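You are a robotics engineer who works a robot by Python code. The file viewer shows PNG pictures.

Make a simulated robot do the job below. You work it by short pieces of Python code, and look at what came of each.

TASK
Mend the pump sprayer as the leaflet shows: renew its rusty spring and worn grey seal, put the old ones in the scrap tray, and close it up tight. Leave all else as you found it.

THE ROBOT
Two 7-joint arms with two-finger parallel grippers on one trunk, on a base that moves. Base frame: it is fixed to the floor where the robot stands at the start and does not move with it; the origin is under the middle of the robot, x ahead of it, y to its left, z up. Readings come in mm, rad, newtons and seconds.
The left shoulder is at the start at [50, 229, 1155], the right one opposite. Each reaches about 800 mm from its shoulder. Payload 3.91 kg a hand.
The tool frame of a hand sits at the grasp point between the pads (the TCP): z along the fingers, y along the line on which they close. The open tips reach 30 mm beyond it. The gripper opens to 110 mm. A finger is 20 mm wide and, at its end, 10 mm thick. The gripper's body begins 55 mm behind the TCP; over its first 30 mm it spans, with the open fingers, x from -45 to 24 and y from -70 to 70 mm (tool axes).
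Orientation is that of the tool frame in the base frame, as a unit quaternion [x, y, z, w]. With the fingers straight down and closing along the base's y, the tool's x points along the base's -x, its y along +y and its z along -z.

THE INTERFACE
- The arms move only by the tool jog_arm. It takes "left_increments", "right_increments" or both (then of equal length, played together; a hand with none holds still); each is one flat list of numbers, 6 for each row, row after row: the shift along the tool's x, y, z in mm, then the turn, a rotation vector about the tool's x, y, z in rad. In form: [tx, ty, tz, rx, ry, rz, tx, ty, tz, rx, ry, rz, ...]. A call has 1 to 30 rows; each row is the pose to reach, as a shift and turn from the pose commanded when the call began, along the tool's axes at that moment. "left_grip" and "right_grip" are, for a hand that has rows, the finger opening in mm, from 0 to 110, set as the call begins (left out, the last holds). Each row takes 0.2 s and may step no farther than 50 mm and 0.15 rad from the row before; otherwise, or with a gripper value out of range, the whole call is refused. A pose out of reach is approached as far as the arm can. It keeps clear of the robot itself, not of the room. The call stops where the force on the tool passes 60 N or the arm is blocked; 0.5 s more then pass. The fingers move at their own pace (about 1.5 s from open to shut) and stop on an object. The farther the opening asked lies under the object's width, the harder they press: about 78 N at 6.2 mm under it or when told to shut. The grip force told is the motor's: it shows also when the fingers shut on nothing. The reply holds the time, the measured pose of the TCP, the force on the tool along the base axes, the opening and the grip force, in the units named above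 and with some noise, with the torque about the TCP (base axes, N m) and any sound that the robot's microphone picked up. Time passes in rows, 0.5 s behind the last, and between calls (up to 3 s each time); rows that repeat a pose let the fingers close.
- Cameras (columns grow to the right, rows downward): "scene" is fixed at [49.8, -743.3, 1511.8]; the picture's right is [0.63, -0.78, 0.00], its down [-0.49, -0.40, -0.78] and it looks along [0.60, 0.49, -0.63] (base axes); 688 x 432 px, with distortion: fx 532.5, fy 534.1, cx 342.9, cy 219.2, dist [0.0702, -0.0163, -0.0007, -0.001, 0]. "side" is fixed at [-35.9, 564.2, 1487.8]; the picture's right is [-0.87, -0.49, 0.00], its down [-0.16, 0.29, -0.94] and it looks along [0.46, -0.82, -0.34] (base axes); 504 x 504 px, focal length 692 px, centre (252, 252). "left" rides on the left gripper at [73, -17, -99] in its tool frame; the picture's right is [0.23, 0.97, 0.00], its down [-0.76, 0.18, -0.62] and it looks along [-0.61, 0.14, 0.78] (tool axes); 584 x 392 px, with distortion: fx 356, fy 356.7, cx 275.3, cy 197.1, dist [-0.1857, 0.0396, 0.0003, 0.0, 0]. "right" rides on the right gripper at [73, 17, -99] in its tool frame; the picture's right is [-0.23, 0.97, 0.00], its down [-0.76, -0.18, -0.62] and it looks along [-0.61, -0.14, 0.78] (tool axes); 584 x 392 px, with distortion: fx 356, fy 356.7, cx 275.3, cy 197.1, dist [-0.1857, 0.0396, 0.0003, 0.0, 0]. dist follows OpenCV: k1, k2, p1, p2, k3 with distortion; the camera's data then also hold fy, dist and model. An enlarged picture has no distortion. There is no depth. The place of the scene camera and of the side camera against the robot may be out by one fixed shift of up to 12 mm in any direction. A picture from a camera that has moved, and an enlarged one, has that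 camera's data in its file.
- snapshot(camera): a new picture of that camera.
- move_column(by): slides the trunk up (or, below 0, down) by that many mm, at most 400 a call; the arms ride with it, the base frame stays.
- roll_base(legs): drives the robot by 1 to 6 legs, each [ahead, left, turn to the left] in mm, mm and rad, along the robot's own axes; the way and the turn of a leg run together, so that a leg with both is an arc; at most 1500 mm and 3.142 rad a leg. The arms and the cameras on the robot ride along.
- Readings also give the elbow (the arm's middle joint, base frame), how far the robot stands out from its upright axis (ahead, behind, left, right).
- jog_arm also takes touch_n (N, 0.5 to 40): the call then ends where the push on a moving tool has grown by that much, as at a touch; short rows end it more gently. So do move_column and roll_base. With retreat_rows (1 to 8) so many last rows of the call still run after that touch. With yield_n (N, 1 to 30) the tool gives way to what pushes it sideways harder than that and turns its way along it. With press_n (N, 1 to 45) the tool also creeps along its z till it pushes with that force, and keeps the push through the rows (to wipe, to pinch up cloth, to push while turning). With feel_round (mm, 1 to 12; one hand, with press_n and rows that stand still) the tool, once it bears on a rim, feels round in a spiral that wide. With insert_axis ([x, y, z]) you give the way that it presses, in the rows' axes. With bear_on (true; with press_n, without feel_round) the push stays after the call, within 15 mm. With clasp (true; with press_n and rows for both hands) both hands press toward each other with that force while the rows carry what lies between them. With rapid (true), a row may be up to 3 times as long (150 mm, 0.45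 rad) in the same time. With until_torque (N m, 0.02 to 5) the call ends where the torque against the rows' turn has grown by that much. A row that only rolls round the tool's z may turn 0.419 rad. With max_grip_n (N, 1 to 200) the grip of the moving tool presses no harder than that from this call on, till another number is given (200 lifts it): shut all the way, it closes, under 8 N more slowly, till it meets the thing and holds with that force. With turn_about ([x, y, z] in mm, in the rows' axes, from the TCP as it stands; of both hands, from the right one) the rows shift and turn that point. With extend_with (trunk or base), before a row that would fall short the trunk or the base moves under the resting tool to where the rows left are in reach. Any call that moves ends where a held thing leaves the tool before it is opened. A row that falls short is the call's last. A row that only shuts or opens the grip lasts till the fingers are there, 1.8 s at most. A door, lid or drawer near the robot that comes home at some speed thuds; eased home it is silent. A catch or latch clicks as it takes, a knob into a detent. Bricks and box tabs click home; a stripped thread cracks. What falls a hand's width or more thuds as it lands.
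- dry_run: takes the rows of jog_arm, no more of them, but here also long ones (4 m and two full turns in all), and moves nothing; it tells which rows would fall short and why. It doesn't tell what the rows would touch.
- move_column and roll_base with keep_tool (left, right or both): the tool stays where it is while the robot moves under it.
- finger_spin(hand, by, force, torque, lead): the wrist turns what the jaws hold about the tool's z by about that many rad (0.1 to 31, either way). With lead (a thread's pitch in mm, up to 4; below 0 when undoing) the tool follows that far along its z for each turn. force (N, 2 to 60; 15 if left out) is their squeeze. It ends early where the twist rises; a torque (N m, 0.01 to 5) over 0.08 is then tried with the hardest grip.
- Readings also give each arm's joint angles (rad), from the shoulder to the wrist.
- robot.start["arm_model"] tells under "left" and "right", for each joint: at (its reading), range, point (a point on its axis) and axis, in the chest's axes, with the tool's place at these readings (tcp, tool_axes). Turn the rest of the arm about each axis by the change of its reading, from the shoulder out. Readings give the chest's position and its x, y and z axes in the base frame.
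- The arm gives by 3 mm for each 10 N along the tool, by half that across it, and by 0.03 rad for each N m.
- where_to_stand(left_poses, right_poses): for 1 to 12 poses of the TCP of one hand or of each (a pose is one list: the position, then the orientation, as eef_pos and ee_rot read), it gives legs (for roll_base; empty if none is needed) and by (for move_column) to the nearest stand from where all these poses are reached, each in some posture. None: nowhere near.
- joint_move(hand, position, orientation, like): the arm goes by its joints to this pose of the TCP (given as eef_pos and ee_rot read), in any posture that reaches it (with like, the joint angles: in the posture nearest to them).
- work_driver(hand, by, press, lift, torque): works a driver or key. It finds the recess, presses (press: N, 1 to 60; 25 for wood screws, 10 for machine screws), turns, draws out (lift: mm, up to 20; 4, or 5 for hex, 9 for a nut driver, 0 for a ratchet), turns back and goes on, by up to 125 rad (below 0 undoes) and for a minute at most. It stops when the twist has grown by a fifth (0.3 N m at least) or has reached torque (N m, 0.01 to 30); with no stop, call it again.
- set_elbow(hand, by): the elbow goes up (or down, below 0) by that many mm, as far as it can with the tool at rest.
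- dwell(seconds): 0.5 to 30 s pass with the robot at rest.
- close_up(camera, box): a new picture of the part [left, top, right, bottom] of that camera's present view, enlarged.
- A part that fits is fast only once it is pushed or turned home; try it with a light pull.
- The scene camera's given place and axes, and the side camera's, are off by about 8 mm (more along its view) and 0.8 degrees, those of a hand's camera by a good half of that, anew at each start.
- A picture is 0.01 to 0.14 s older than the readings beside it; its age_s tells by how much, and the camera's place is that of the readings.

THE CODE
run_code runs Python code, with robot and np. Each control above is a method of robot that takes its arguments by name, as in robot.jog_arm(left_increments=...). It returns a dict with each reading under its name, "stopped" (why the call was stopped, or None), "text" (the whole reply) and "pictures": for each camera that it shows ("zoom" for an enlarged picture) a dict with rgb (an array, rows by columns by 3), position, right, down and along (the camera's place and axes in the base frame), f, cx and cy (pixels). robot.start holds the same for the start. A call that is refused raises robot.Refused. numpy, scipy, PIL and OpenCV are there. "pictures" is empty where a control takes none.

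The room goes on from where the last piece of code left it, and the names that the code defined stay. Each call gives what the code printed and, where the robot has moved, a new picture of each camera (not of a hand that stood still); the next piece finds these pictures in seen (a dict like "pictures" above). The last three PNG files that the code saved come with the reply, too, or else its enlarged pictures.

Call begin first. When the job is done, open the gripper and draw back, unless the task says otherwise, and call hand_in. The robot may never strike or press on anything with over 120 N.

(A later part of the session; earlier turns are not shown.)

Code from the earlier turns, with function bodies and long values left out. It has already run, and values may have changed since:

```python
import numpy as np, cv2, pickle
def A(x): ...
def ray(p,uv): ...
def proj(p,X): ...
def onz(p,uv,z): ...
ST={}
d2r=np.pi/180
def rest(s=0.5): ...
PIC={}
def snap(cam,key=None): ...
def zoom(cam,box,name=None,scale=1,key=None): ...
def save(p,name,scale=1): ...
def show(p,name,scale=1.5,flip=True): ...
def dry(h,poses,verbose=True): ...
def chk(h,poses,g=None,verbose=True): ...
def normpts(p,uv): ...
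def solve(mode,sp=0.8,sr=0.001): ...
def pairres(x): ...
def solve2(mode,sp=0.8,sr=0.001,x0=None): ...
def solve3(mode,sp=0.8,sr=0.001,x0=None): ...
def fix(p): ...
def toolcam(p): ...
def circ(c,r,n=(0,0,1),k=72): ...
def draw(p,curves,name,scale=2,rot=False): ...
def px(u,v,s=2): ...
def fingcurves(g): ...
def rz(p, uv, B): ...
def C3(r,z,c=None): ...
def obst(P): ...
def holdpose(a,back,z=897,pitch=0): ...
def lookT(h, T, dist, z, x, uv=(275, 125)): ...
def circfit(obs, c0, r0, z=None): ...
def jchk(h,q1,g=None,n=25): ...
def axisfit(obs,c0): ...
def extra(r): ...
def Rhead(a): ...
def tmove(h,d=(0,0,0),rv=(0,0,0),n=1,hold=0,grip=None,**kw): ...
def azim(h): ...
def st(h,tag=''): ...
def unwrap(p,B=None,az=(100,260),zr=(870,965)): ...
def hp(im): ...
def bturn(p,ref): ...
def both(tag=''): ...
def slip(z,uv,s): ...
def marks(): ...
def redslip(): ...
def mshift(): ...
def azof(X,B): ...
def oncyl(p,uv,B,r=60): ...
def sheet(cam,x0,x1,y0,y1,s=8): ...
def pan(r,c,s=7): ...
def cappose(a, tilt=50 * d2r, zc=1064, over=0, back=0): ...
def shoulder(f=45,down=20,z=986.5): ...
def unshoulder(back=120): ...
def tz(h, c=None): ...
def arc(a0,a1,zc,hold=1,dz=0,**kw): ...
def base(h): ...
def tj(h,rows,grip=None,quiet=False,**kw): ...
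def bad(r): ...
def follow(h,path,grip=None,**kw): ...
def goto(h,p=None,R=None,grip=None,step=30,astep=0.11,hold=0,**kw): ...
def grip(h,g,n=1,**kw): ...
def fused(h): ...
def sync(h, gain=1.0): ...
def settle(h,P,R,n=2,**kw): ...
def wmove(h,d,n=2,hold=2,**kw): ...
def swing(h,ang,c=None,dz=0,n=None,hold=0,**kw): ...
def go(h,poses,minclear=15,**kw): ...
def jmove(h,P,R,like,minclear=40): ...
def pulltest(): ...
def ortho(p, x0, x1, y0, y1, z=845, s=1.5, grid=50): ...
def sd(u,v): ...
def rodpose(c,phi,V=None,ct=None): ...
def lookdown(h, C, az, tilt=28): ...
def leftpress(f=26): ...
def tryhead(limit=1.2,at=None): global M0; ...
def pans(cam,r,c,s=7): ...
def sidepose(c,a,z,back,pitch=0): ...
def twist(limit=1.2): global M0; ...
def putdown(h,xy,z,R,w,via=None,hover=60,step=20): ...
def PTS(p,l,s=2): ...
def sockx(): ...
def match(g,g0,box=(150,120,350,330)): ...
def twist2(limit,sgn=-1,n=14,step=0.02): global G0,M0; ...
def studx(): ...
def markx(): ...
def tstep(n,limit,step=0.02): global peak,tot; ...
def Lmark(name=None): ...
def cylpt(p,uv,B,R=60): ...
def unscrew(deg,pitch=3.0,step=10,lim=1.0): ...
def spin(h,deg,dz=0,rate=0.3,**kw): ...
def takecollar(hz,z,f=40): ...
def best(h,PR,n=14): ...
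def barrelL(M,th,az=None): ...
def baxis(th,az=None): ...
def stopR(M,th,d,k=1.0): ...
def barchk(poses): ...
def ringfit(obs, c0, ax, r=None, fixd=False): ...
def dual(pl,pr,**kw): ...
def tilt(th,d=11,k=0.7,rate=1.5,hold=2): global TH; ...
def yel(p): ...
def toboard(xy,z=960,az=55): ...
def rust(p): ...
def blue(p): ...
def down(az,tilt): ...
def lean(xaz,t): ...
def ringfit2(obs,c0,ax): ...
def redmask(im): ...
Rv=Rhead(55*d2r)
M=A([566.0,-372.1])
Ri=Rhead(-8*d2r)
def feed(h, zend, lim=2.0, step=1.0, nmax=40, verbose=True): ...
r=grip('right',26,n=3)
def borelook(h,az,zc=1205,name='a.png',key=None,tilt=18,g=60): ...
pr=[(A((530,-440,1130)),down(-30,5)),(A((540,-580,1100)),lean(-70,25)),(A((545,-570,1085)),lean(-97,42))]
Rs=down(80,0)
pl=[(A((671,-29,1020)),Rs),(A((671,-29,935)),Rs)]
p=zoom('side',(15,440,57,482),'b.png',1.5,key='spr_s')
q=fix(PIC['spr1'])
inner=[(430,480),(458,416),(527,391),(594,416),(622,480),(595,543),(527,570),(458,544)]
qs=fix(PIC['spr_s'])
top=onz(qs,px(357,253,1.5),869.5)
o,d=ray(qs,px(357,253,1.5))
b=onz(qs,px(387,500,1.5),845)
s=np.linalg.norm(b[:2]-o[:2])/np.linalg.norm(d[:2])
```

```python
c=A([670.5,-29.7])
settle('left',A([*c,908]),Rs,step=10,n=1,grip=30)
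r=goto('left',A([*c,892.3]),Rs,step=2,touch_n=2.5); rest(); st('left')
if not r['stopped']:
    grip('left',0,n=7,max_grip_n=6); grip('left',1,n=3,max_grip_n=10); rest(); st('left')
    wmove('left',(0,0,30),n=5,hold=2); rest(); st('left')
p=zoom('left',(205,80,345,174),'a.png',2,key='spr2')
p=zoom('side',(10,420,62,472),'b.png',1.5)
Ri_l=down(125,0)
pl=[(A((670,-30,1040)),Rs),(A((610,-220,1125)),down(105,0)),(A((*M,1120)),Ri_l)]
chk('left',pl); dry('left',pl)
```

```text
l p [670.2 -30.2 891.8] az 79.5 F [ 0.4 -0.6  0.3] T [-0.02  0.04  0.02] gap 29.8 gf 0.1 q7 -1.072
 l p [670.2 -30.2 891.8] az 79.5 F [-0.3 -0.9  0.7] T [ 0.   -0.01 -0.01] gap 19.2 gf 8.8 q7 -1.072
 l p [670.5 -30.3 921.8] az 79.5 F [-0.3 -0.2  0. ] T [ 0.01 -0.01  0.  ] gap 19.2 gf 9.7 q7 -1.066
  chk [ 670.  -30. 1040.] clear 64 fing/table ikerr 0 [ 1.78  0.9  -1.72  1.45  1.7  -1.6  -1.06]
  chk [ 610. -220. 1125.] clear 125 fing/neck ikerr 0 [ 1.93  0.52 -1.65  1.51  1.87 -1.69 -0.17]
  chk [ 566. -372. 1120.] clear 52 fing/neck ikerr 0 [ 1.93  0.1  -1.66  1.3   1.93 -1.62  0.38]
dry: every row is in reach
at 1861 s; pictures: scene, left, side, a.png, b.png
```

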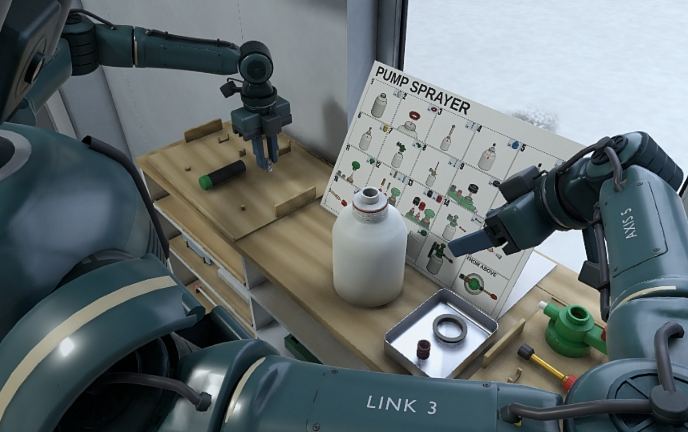

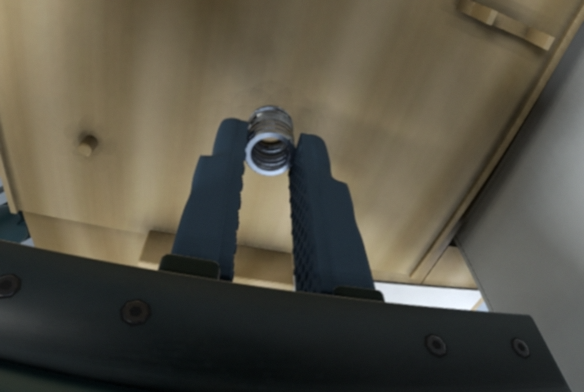

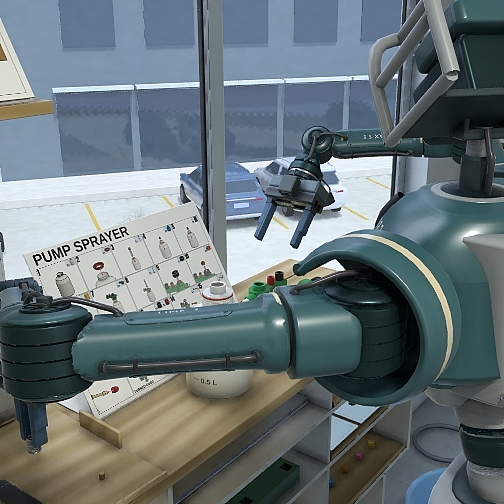

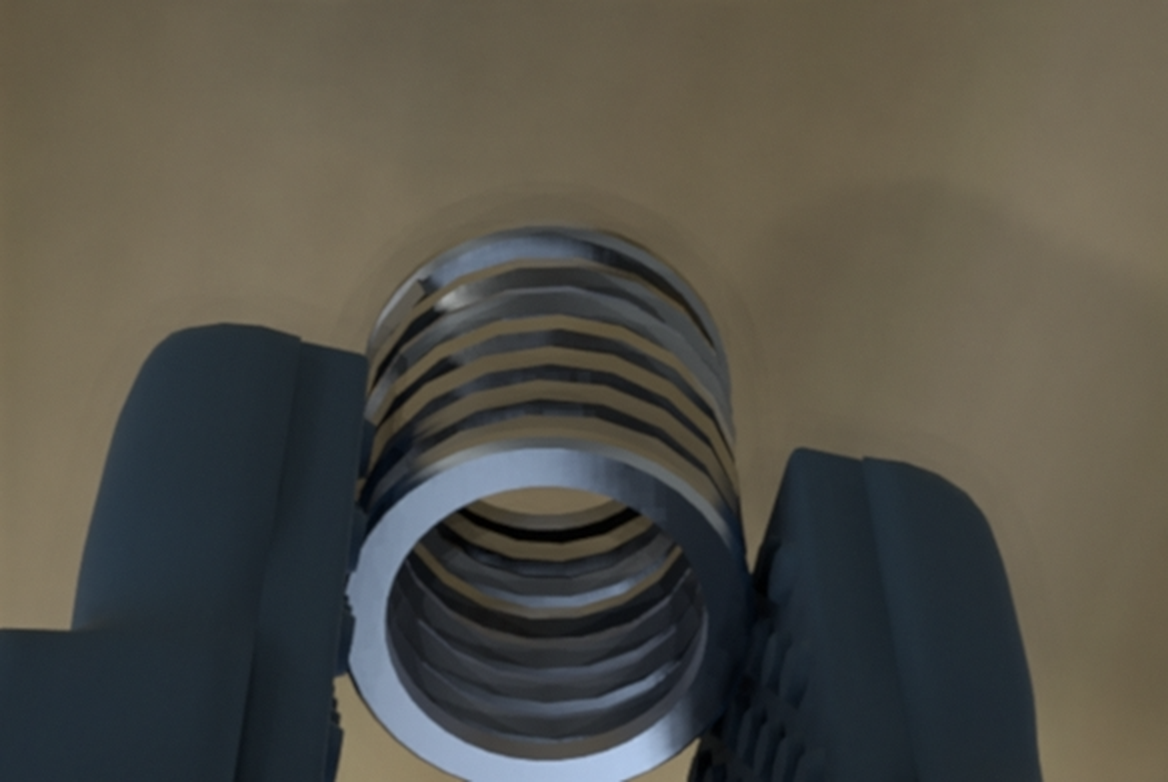

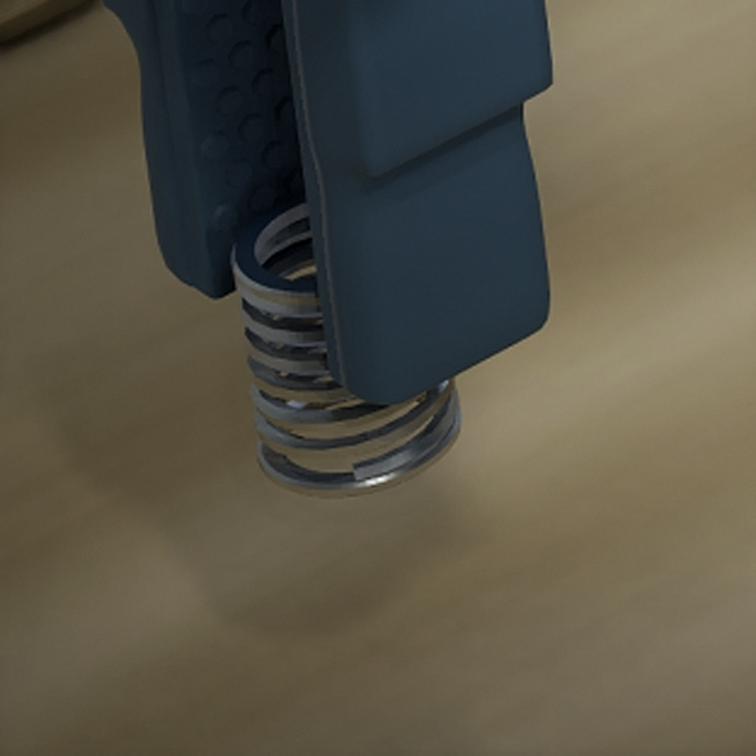

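```python
go('left',pl,step=22)
ML=A([567.3,-372.8])
settle('left',A((*ML,1037.7+47+6)),Ri_l,step=8); rest(); st('left')
p=zoom('right',(265,150,345,220),key='sp_r1'); show(p,'a.png',1.5)
zoom('scene',(350,168,395,208),'b.png',1.3,key='sp_c1')
zoom('left',(205,60,345,174),'c.png',1.5,key='sp_l1')
```

```text
l p [ 567.7 -372.9 1091.6] az 125.2 F [-0.5 -0.4 -0.1] T [ 0.01 -0.02  0.04] gap 19.2 gf 9.4 q7 0.38
at 1871 s; pictures: scene, left, side, a.png, b.png, c.png
```

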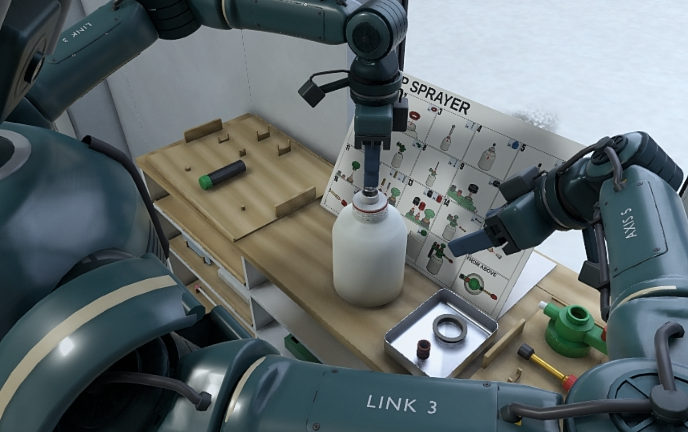

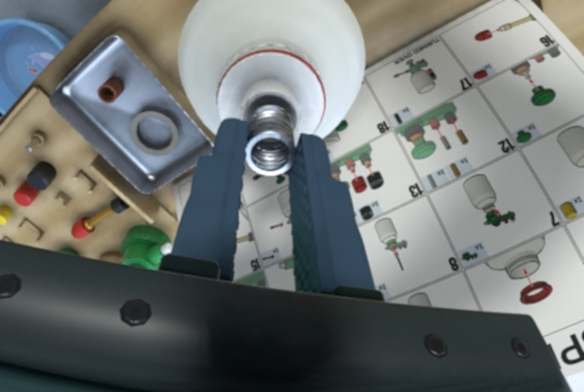

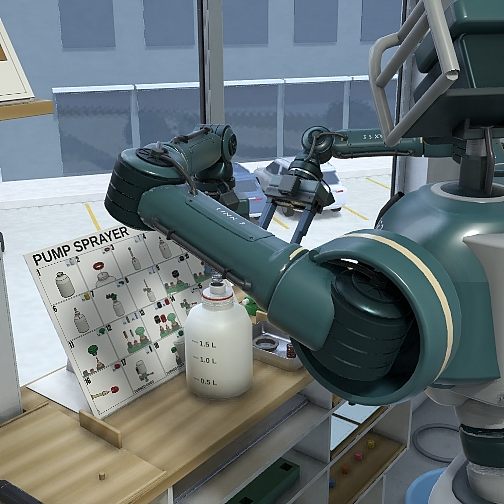

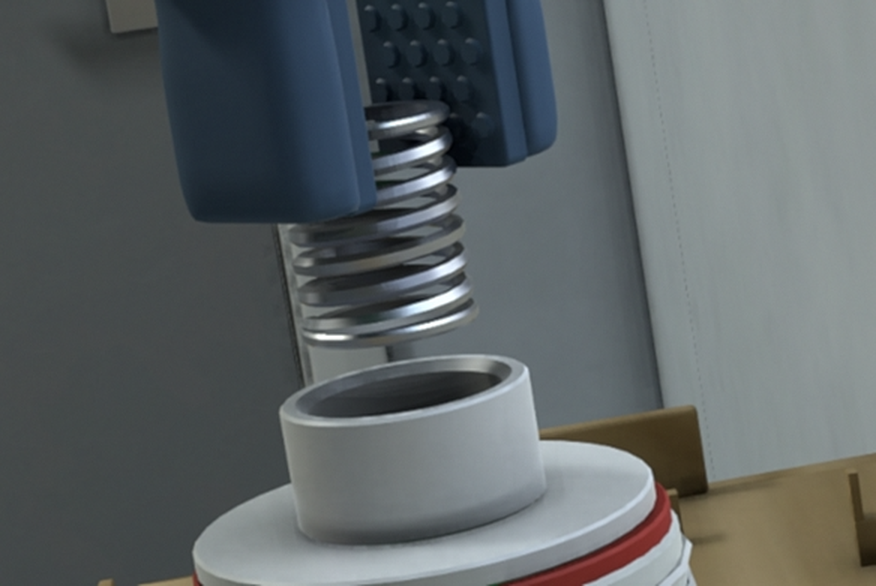

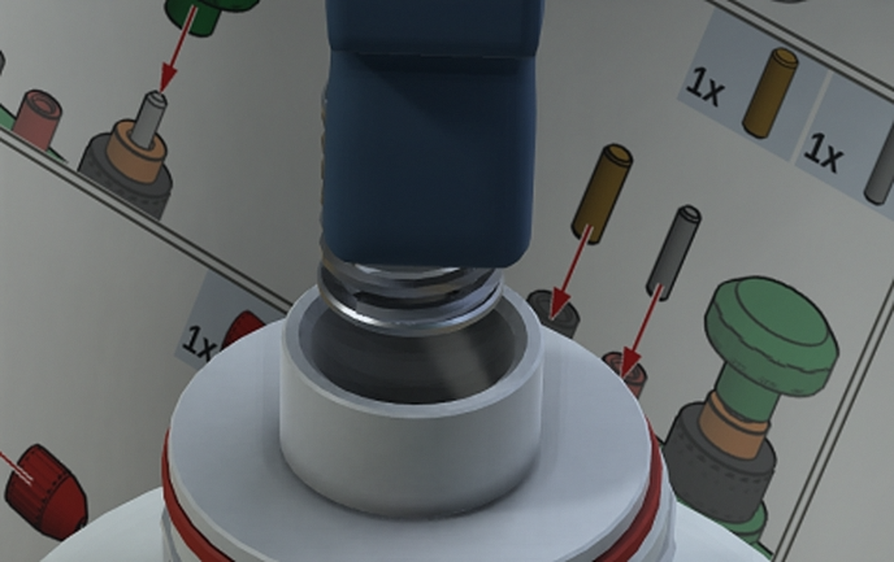

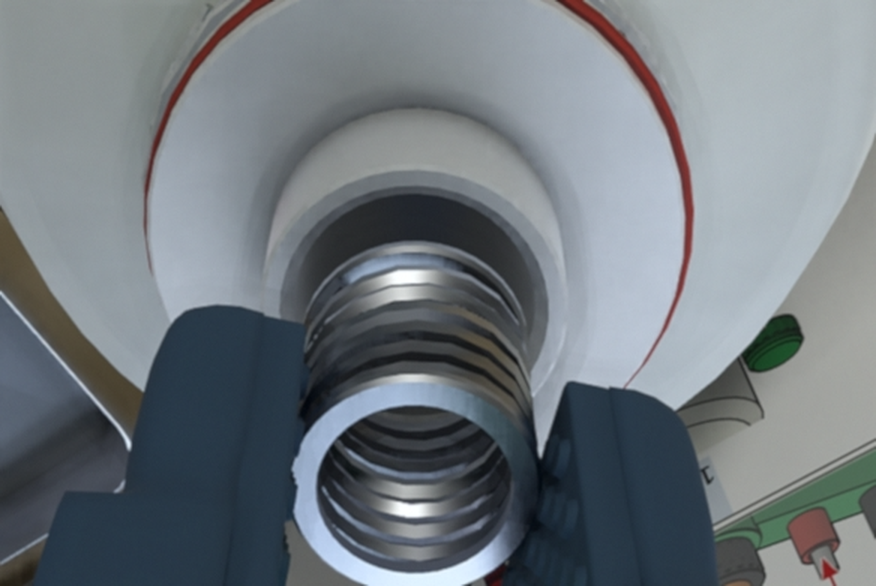

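```python
wmove('left',(0.3,0,-3),n=2,hold=2)
ok=feed('left',1037.7+30.2+1.5,step=2,verbose=False); print(ok,fused('left')[0],ST['left_force'])
p=zoom('right',(265,150,345,220),key='sp_r2'); show(p,'a.png',1.5)
zoom('left',(205,60,345,174),'c.png',1.5,key='sp_l2')
```

```text
True [ 567.89 -372.71 1070.35] [-0.7, 0.4, 0.5]
at 1879 s; pictures: scene, left, side, a.png, c.png
```

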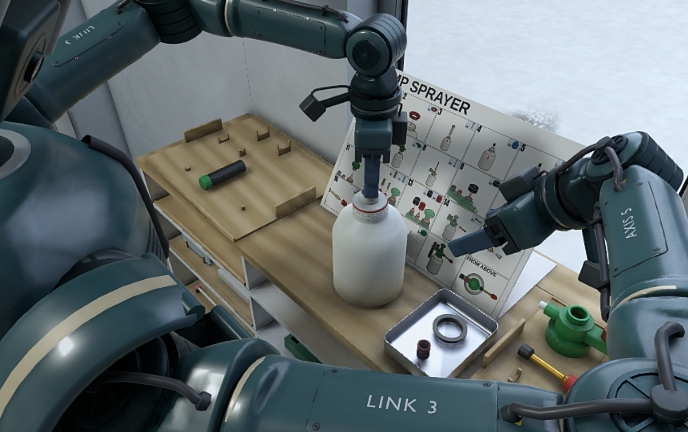

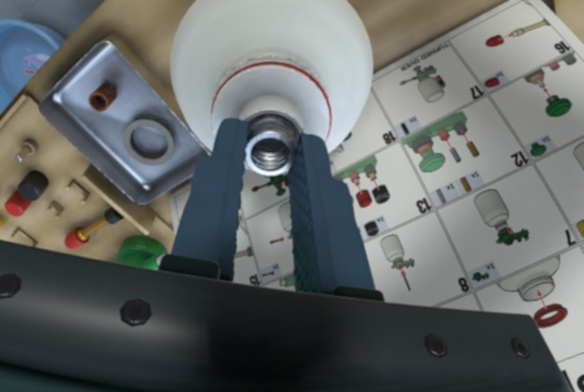

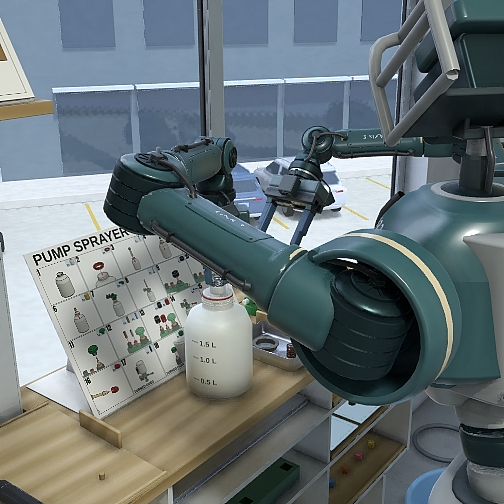

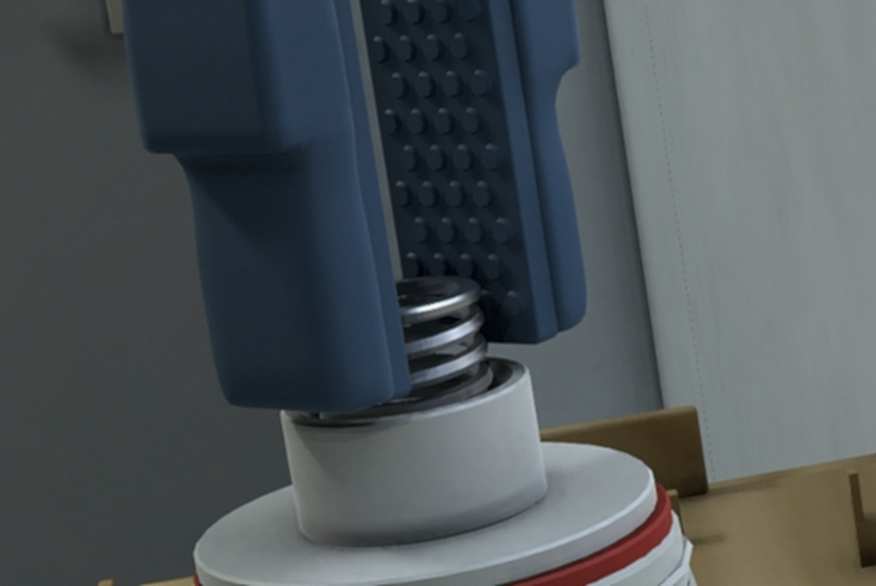

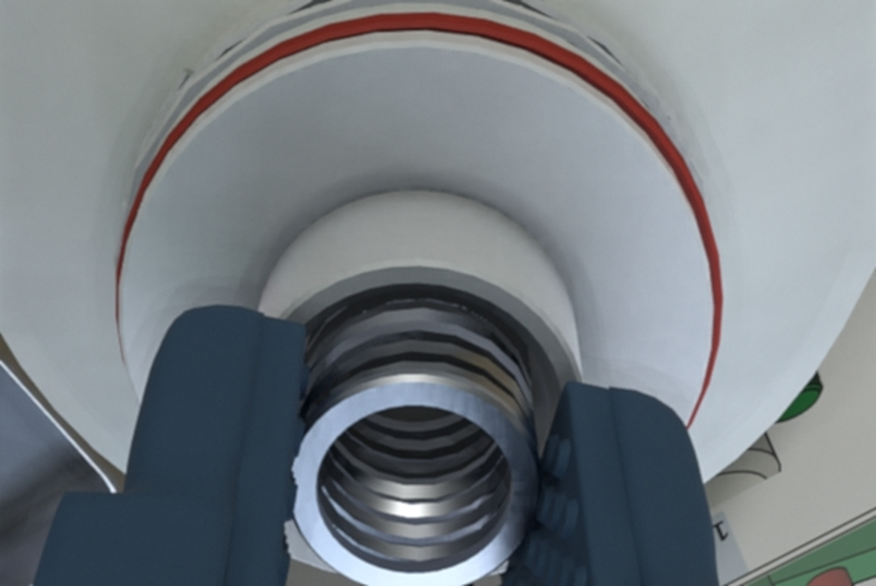

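```python
r=grip('left',24,n=5,max_grip_n=6); r=grip('left',34,n=3)
wmove('left',(0,0,25),n=3,hold=1)
p=borelook('left',125,key='bore_spr')
```

```text
! left ['heard: thud']
at 1885 s; pictures: scene, left, side, a.png
```

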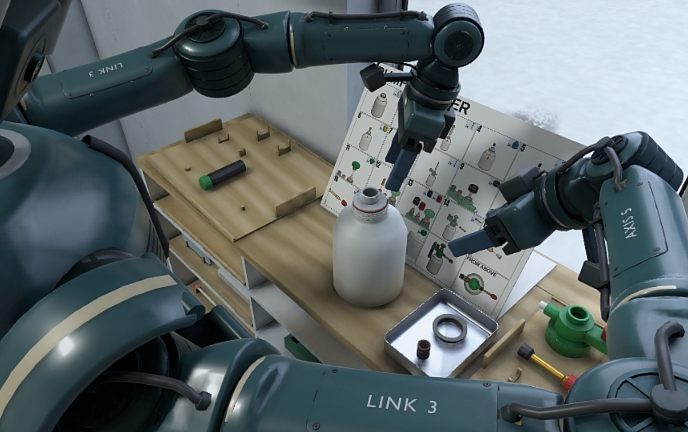

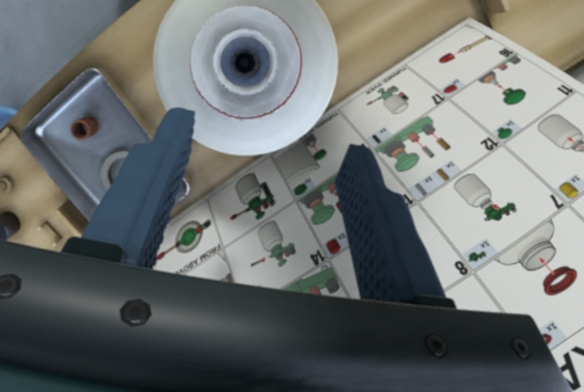

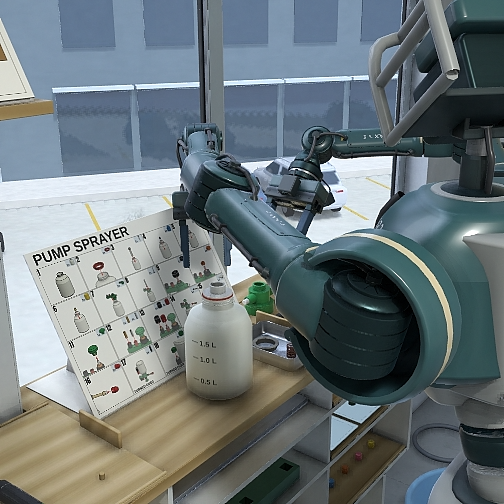

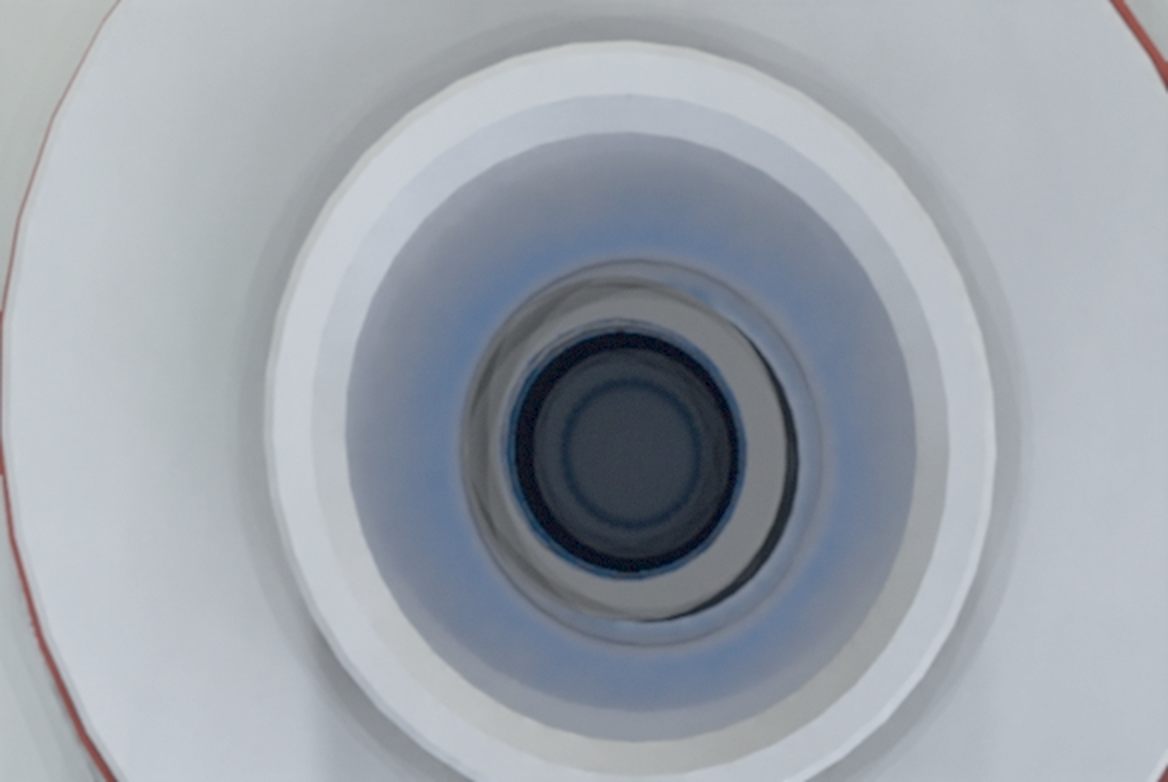

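```python
LOBS=(A((640,-140,1080)),lean(72,45))
pl=[(A((610,-380,1130)),down(120,10)),(A((620,-230,1130)),lean(90,20)),LOBS]
go('left',pl,step=25,grip=72)
pr=[(A((530,-640,1100)),lean(-60,20)),(A((500,-740,1040)),Rhead(10*d2r)),(A((479.6,-803.3,940)),Rv)]
go('right',pr,step=25,grip=34)
settle('right',pr[-1][0],Rv); rest(); st('right')
p=zoom('right',(180,30,380,164),key='y1'); q=fix(p)
draw(q,[circ([479.6,-803.3,845],10.2),circ([479.6,-803.3,870],10.2)],'a.png')
```

```text
r p [ 479.1 -801.8  939.3] az 55.3 F [ 0.7 -0.5  0. ] T [ 0.01 -0.02 -0.01] gap 33.6 gf 0.0 q7 -0.862
at 1900 s; pictures: scene, right, left, side, a.png
```

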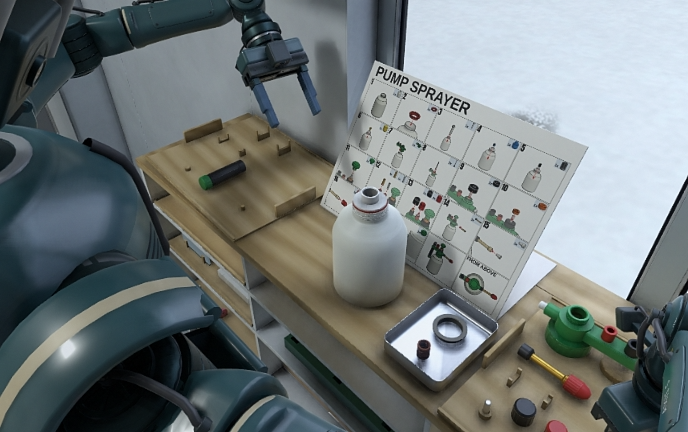

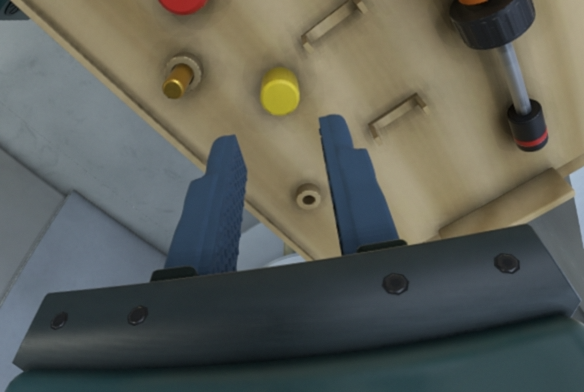

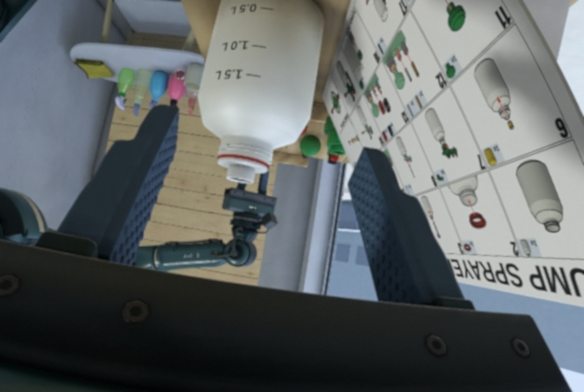

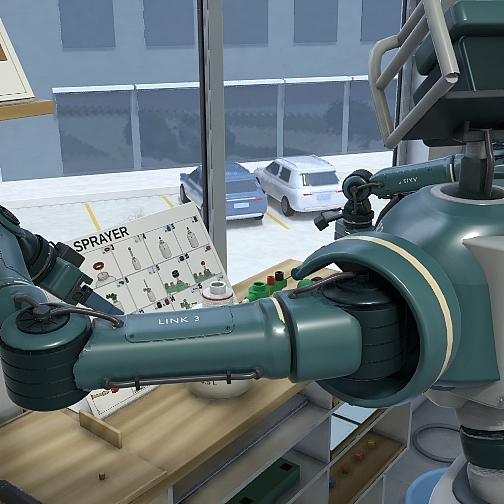

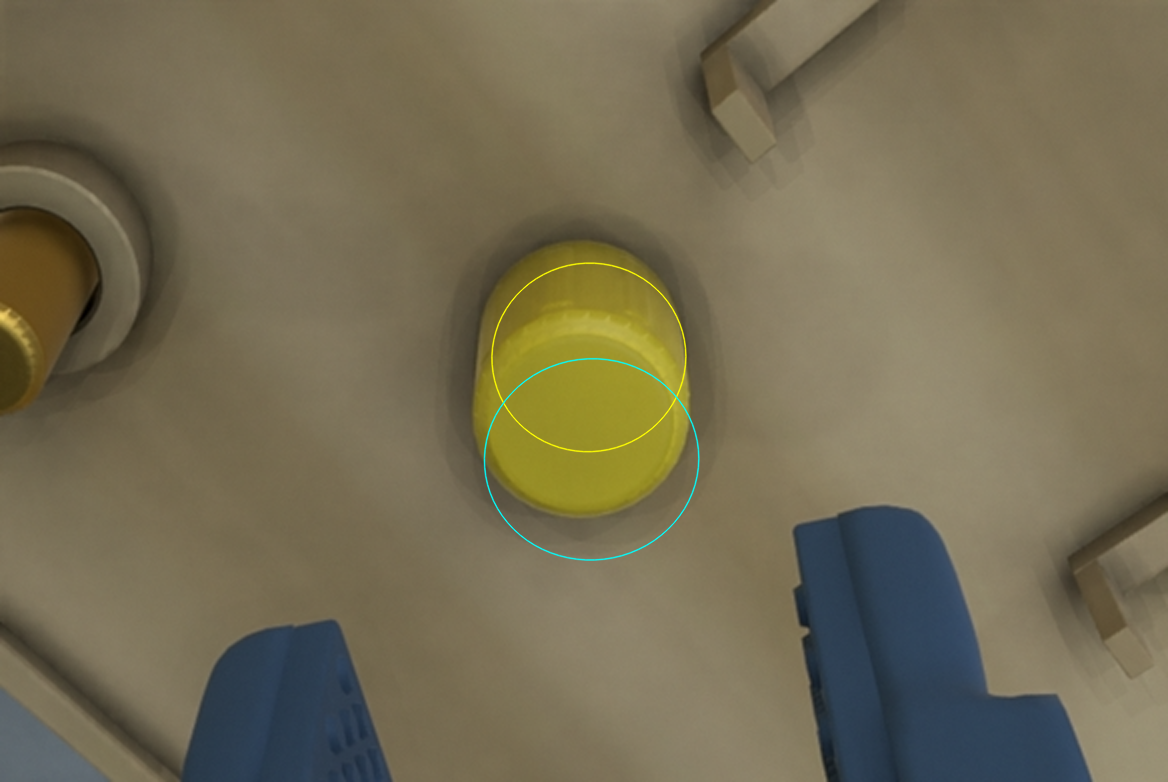

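```python
q=fix(PIC['y1'])
for z in (845,847,849): print(z,circfit([(q,px(*t)) for t in [(487,305),(510,270),(545,247),(582,240),(620,248),(655,272),(677,305)]],[480,-803,z],10,z=z)[0])
for z in (863,865,867,869): print(z,circfit([(q,px(*t)) for t in [(473,410),(500,342),(582,309),(660,340),(690,410),(660,485),(582,518),(503,487)]],[480,-803,z],10,z=z)[0])
print(list(PIC.keys())[-90:])
```

```text
845 [ 480.46 -801.48   10.57]
847 [ 481.03 -800.94   10.46]
849 [ 481.59 -800.39   10.36]
863 [ 480.09 -801.6    10.67]
865 [ 480.72 -801.     10.55]
867 [ 481.34 -800.4    10.43]
869 [ 481.97 -799.8    10.31]
['pin2', 'pin2f', 'pin3', 'brassS', 'brassH', 'ring2', 'ring2b', 'gp1', 'greyS', 'greyH', 'ring1', 'neck1', 'neck2', 'mk2', 'lj', 'Lm3', 'Lm3s', 'headheld', 'openS', 'openL', 'openLz', 'headput', 'bar1', 'barS', 'barL', 'ho1', 'st1', 'st2', 'y1', 'y1s', 'y2', 'yput', 'st3', 's1', 'b0', 'tray1', 'st4', 'st5', 'bl1', 'bl2', 'bl3', 'bput', 'seal1', 'seal1s', 'sealout', 'sealheld', 'ho2', 'barheld2', 'ns1', 'ns1z', 'ns2', 'ns3', 'ns4', 'ns5', 'sh1', 'sh2', 'sh3', 'sh4', 'sh5', 'sh6', 'sh7', 'spr0', 'bt_sc', 'bt_si', 'bt_l', 'bt_l2', 'bt_l3', 'bt_r3', 'bt_l4', 'bt_l5', 'mouth1', 'bt_l6', 'b1', 'b2', 'bl_l1', 'bl_s1', 'bl_r1', 'bl_l2', 'bl_s2', 'bl_r2', 'bore_blue', 'spr1', 'spr_s', 'spr2', 'sp_r1', 'sp_c1', 'sp_l1', 'sp_r2', 'sp_l2', 'bore_spr']
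at 1900 s; pictures: none, as the robot has not moved
```

```python
c=A([480.9,-800.9])
settle('right',A([*c,906]),Rv,step=10,n=1,grip=31)
r=goto('right',A([*c,890.3]),Rv,step=2,touch_n=2.5); rest(); st('right')
if not r['stopped']:
    grip('right',0,n=7,max_grip_n=6); grip('right',1,n=3,max_grip_n=12); rest(); st('right')
    wmove('right',(0,0,30),n=5,hold=2); rest(); st('right')
p=zoom('right',(210,70,350,164),'a.png',1.5,key='y2n')
save(PIC['bar1'],'b.png',1.5); save(PIC['y1s'],'c.png',1)
```

```text
r p [ 480.6 -801.7  891.7] az 55.2 F [ 0.5 -0.2  1.8] T [ 0.03  0.03 -0.04] gap 30.7 gf 0.0 q7 -0.871
 r p [ 480.6 -801.7  891.7] az 55.2 F [-0.5 -0.1  0.4] T [-0.04 -0.02  0.02] gap 19.3 gf 12.7 q7 -0.871
 r p [ 480.7 -802.3  921. ] az 55.2 F [0.3 0.  0. ] T [-0.02  0.01  0.02] gap 19.3 gf 12.2 q7 -0.867
at 1910 s; pictures: scene, right, side, a.png, b.png, c.png
```

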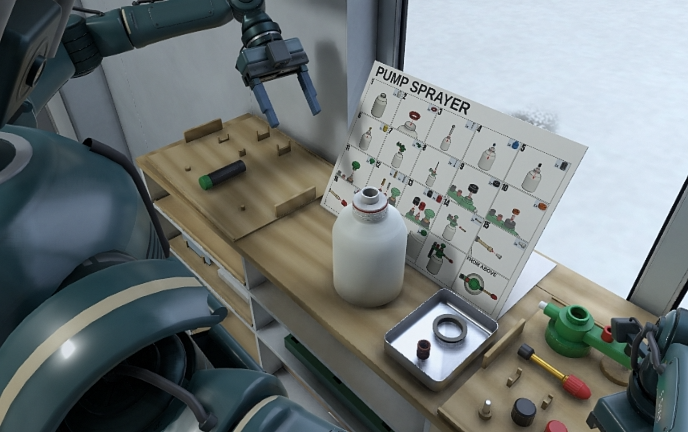

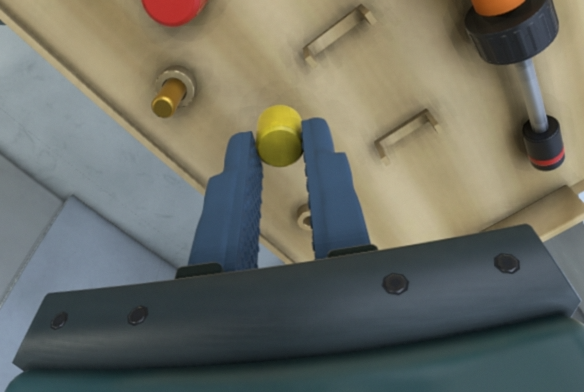

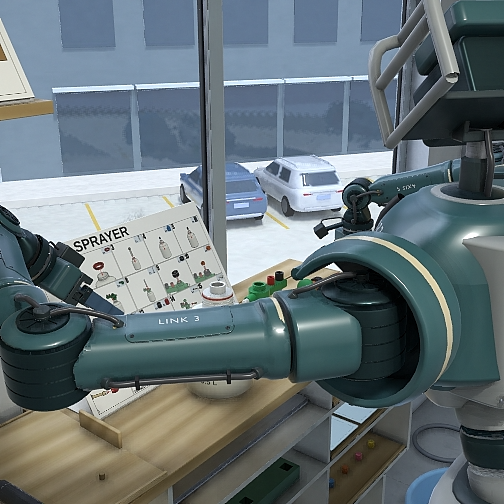

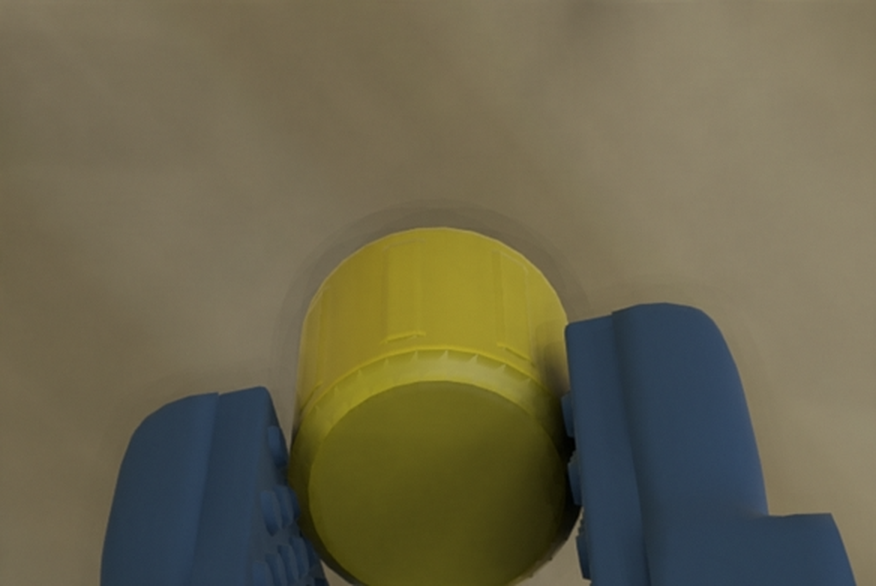

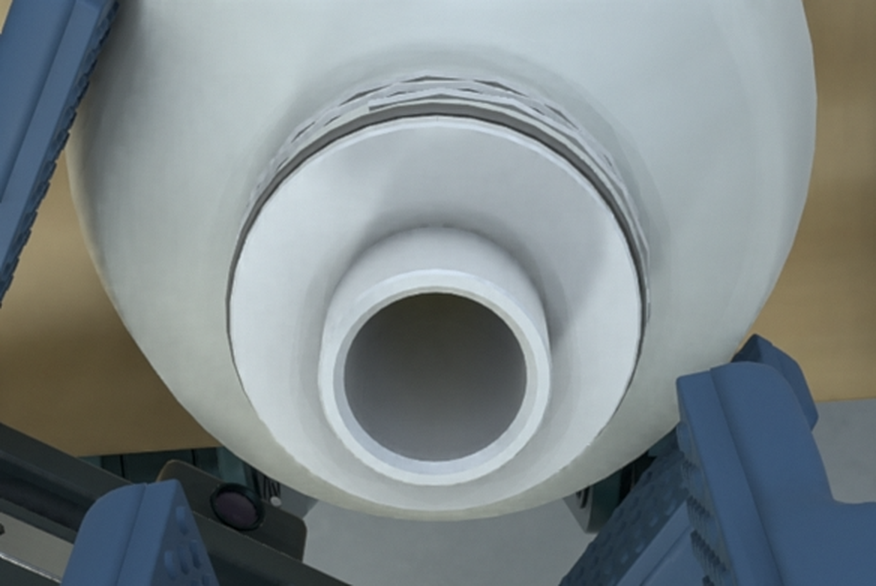

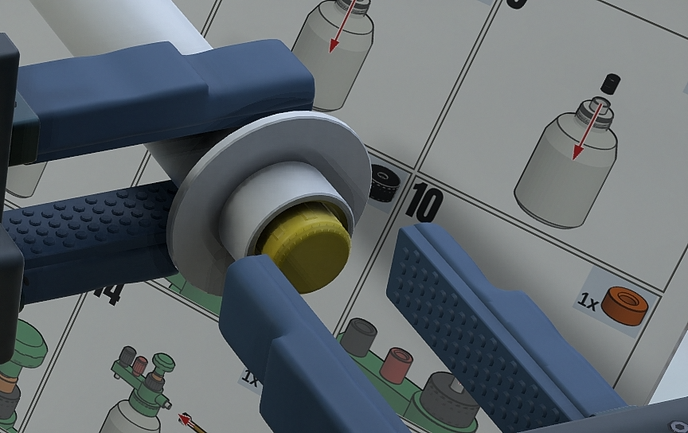

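```python
pr=[(A((481,-801,1000)),Rv),(A((520,-680,1110)),Rhead(20*d2r)),(A((565.3,-372.7,1115)),Ri)]
go('right',pr,step=22)
settle('right',A((565.3,-372.7,1037.7+46+5)),Ri,step=8); rest(); st('right')
p=zoom('left',(210,140,290,210),key='ye_l1'); show(p,'a.png',1.5)
zoom('side',(197,255,237,295),'b.png',1.5,key='ye_s1')
zoom('right',(210,50,350,164),'c.png',1.5,key='ye_r1')
```

```text
r p [ 565.  -372.6 1087.9] az -8.3 F [-0.4  0.7  0.4] T [0.01 0.02 0.02] gap 19.3 gf 12.3 q7 1.138
at 1921 s; pictures: scene, right, side, a.png, b.png, c.png
```

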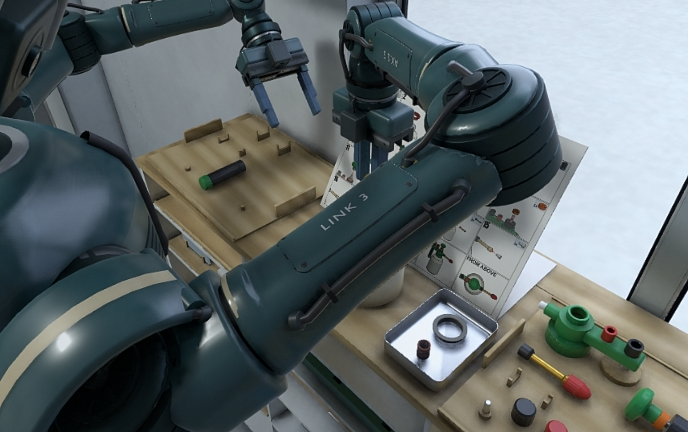

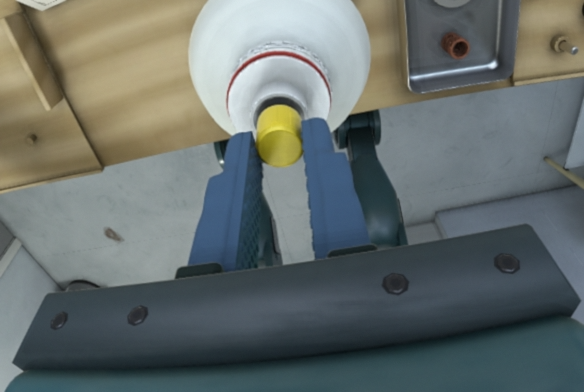

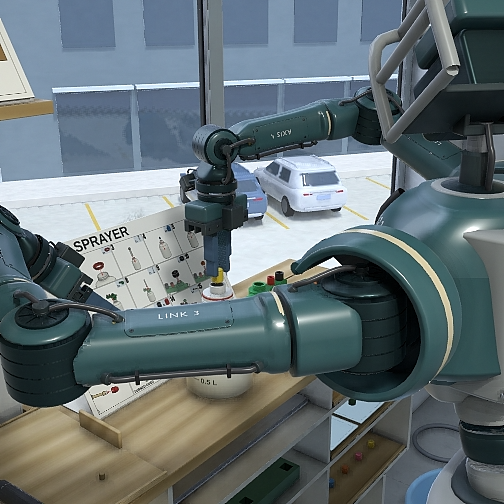

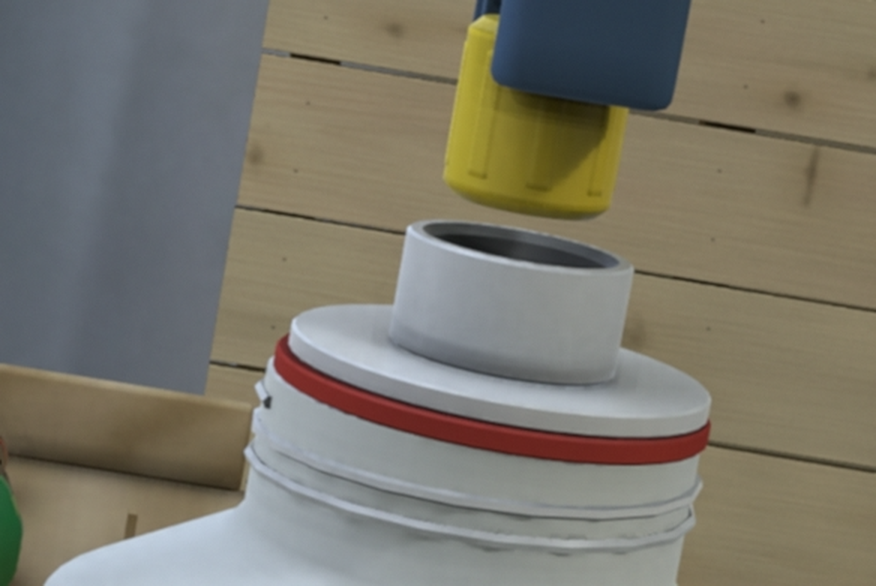

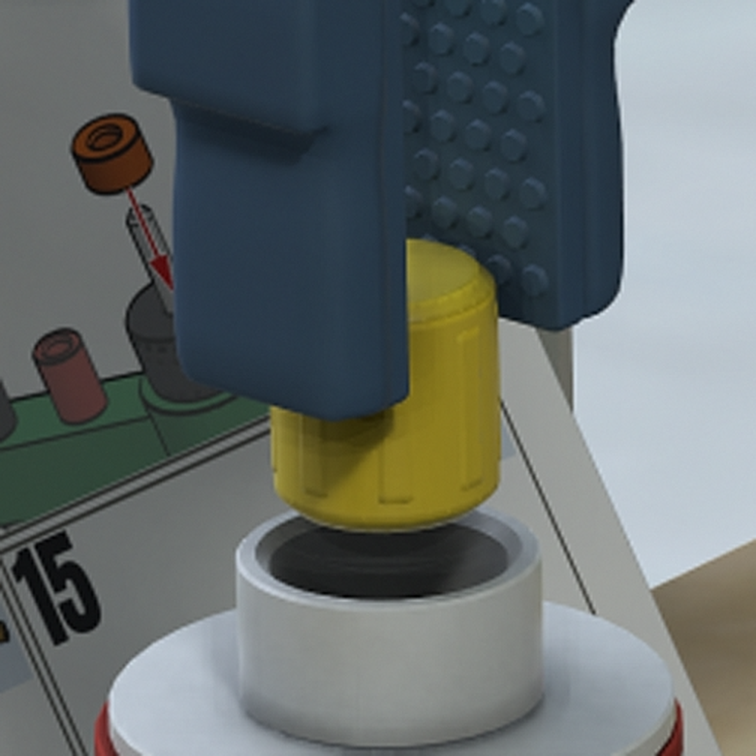

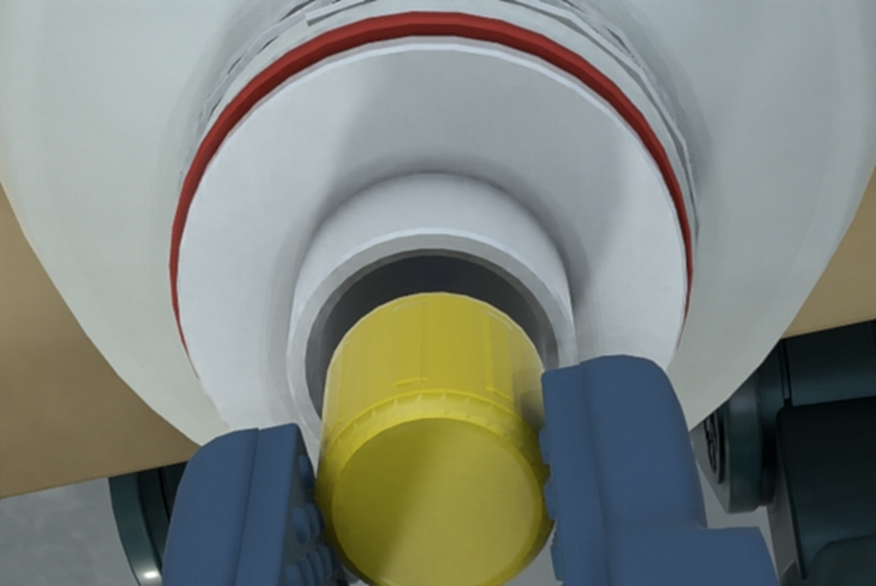

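```python
wmove('right',(0,0,-2),n=1,hold=2)
ok=feed('right',1037.7+30.2+1.2,step=1.5,verbose=False); print(ok,fused('right')[0],ST['right_force'])
p=zoom('left',(210,140,290,210)); show(p,'a.png',1.2)
zoom('side',(197,255,237,295),'b.png',1.2)
```

```text
True [ 566.39 -371.1  1069.72] [-0.8, -0.1, 0.1]
at 1930 s; pictures: scene, right, side, a.png, b.png
```

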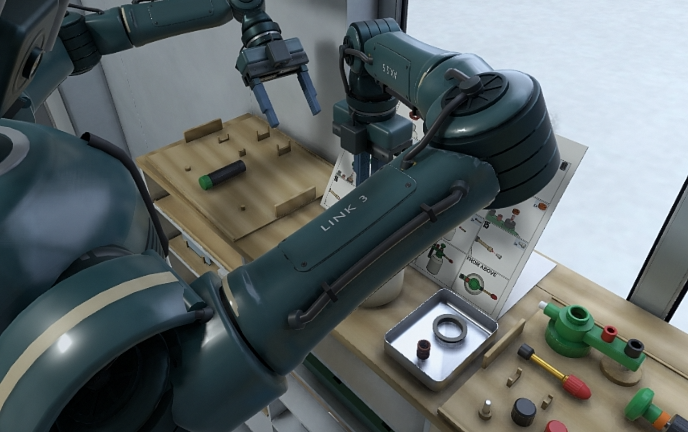

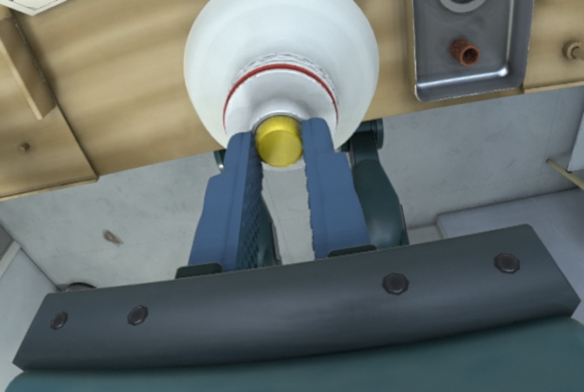

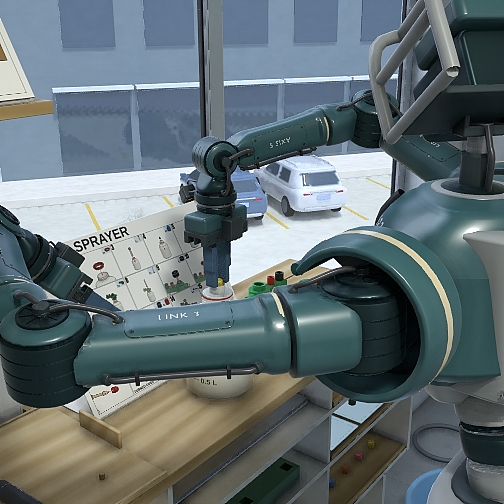

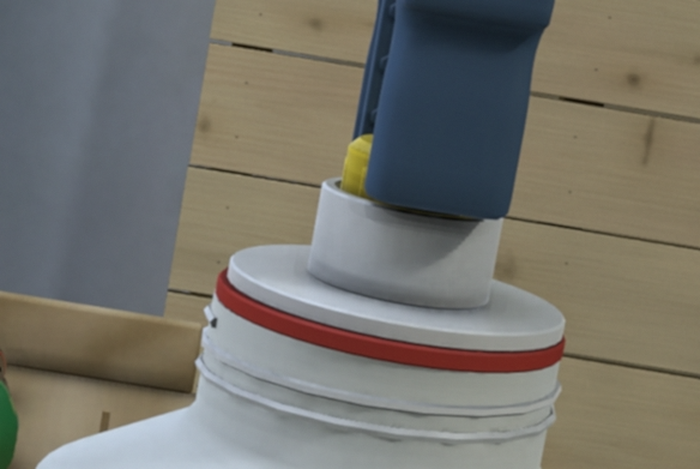

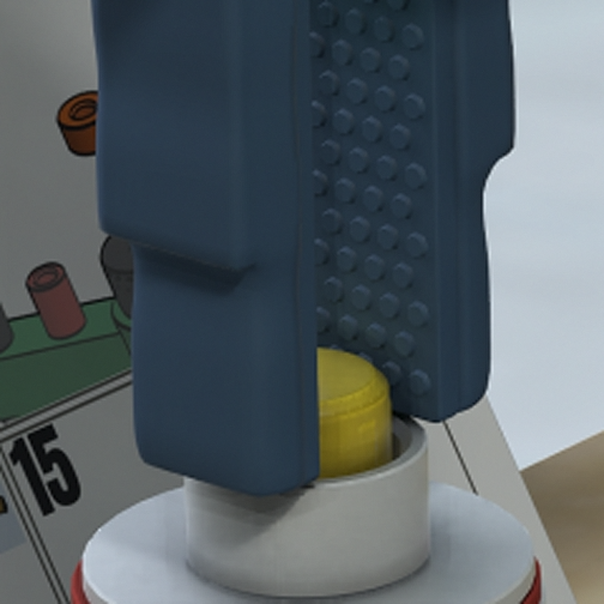

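```python
r=grip('right',25,n=5,max_grip_n=6); r=grip('right',35,n=3)
wmove('right',(0,0,25),n=3,hold=1)
p=borelook('right',-8,key='bore_yel')
for k in ('neck1','neck2'):
    print(k,PIC[k]['cam'],PIC[k]['position'],PIC[k]['f'])
save(PIC['neck1'],'b.png',1.5); save(PIC['neck2'],'c.png',1.5)
```

```text
neck1 right [ 630.8 -391.9 1214. ] 975.7
neck2 right [ 635.2 -394.3 1212.9] 732.6
at 1937 s; pictures: scene, right, side, a.png, b.png, c.png
```

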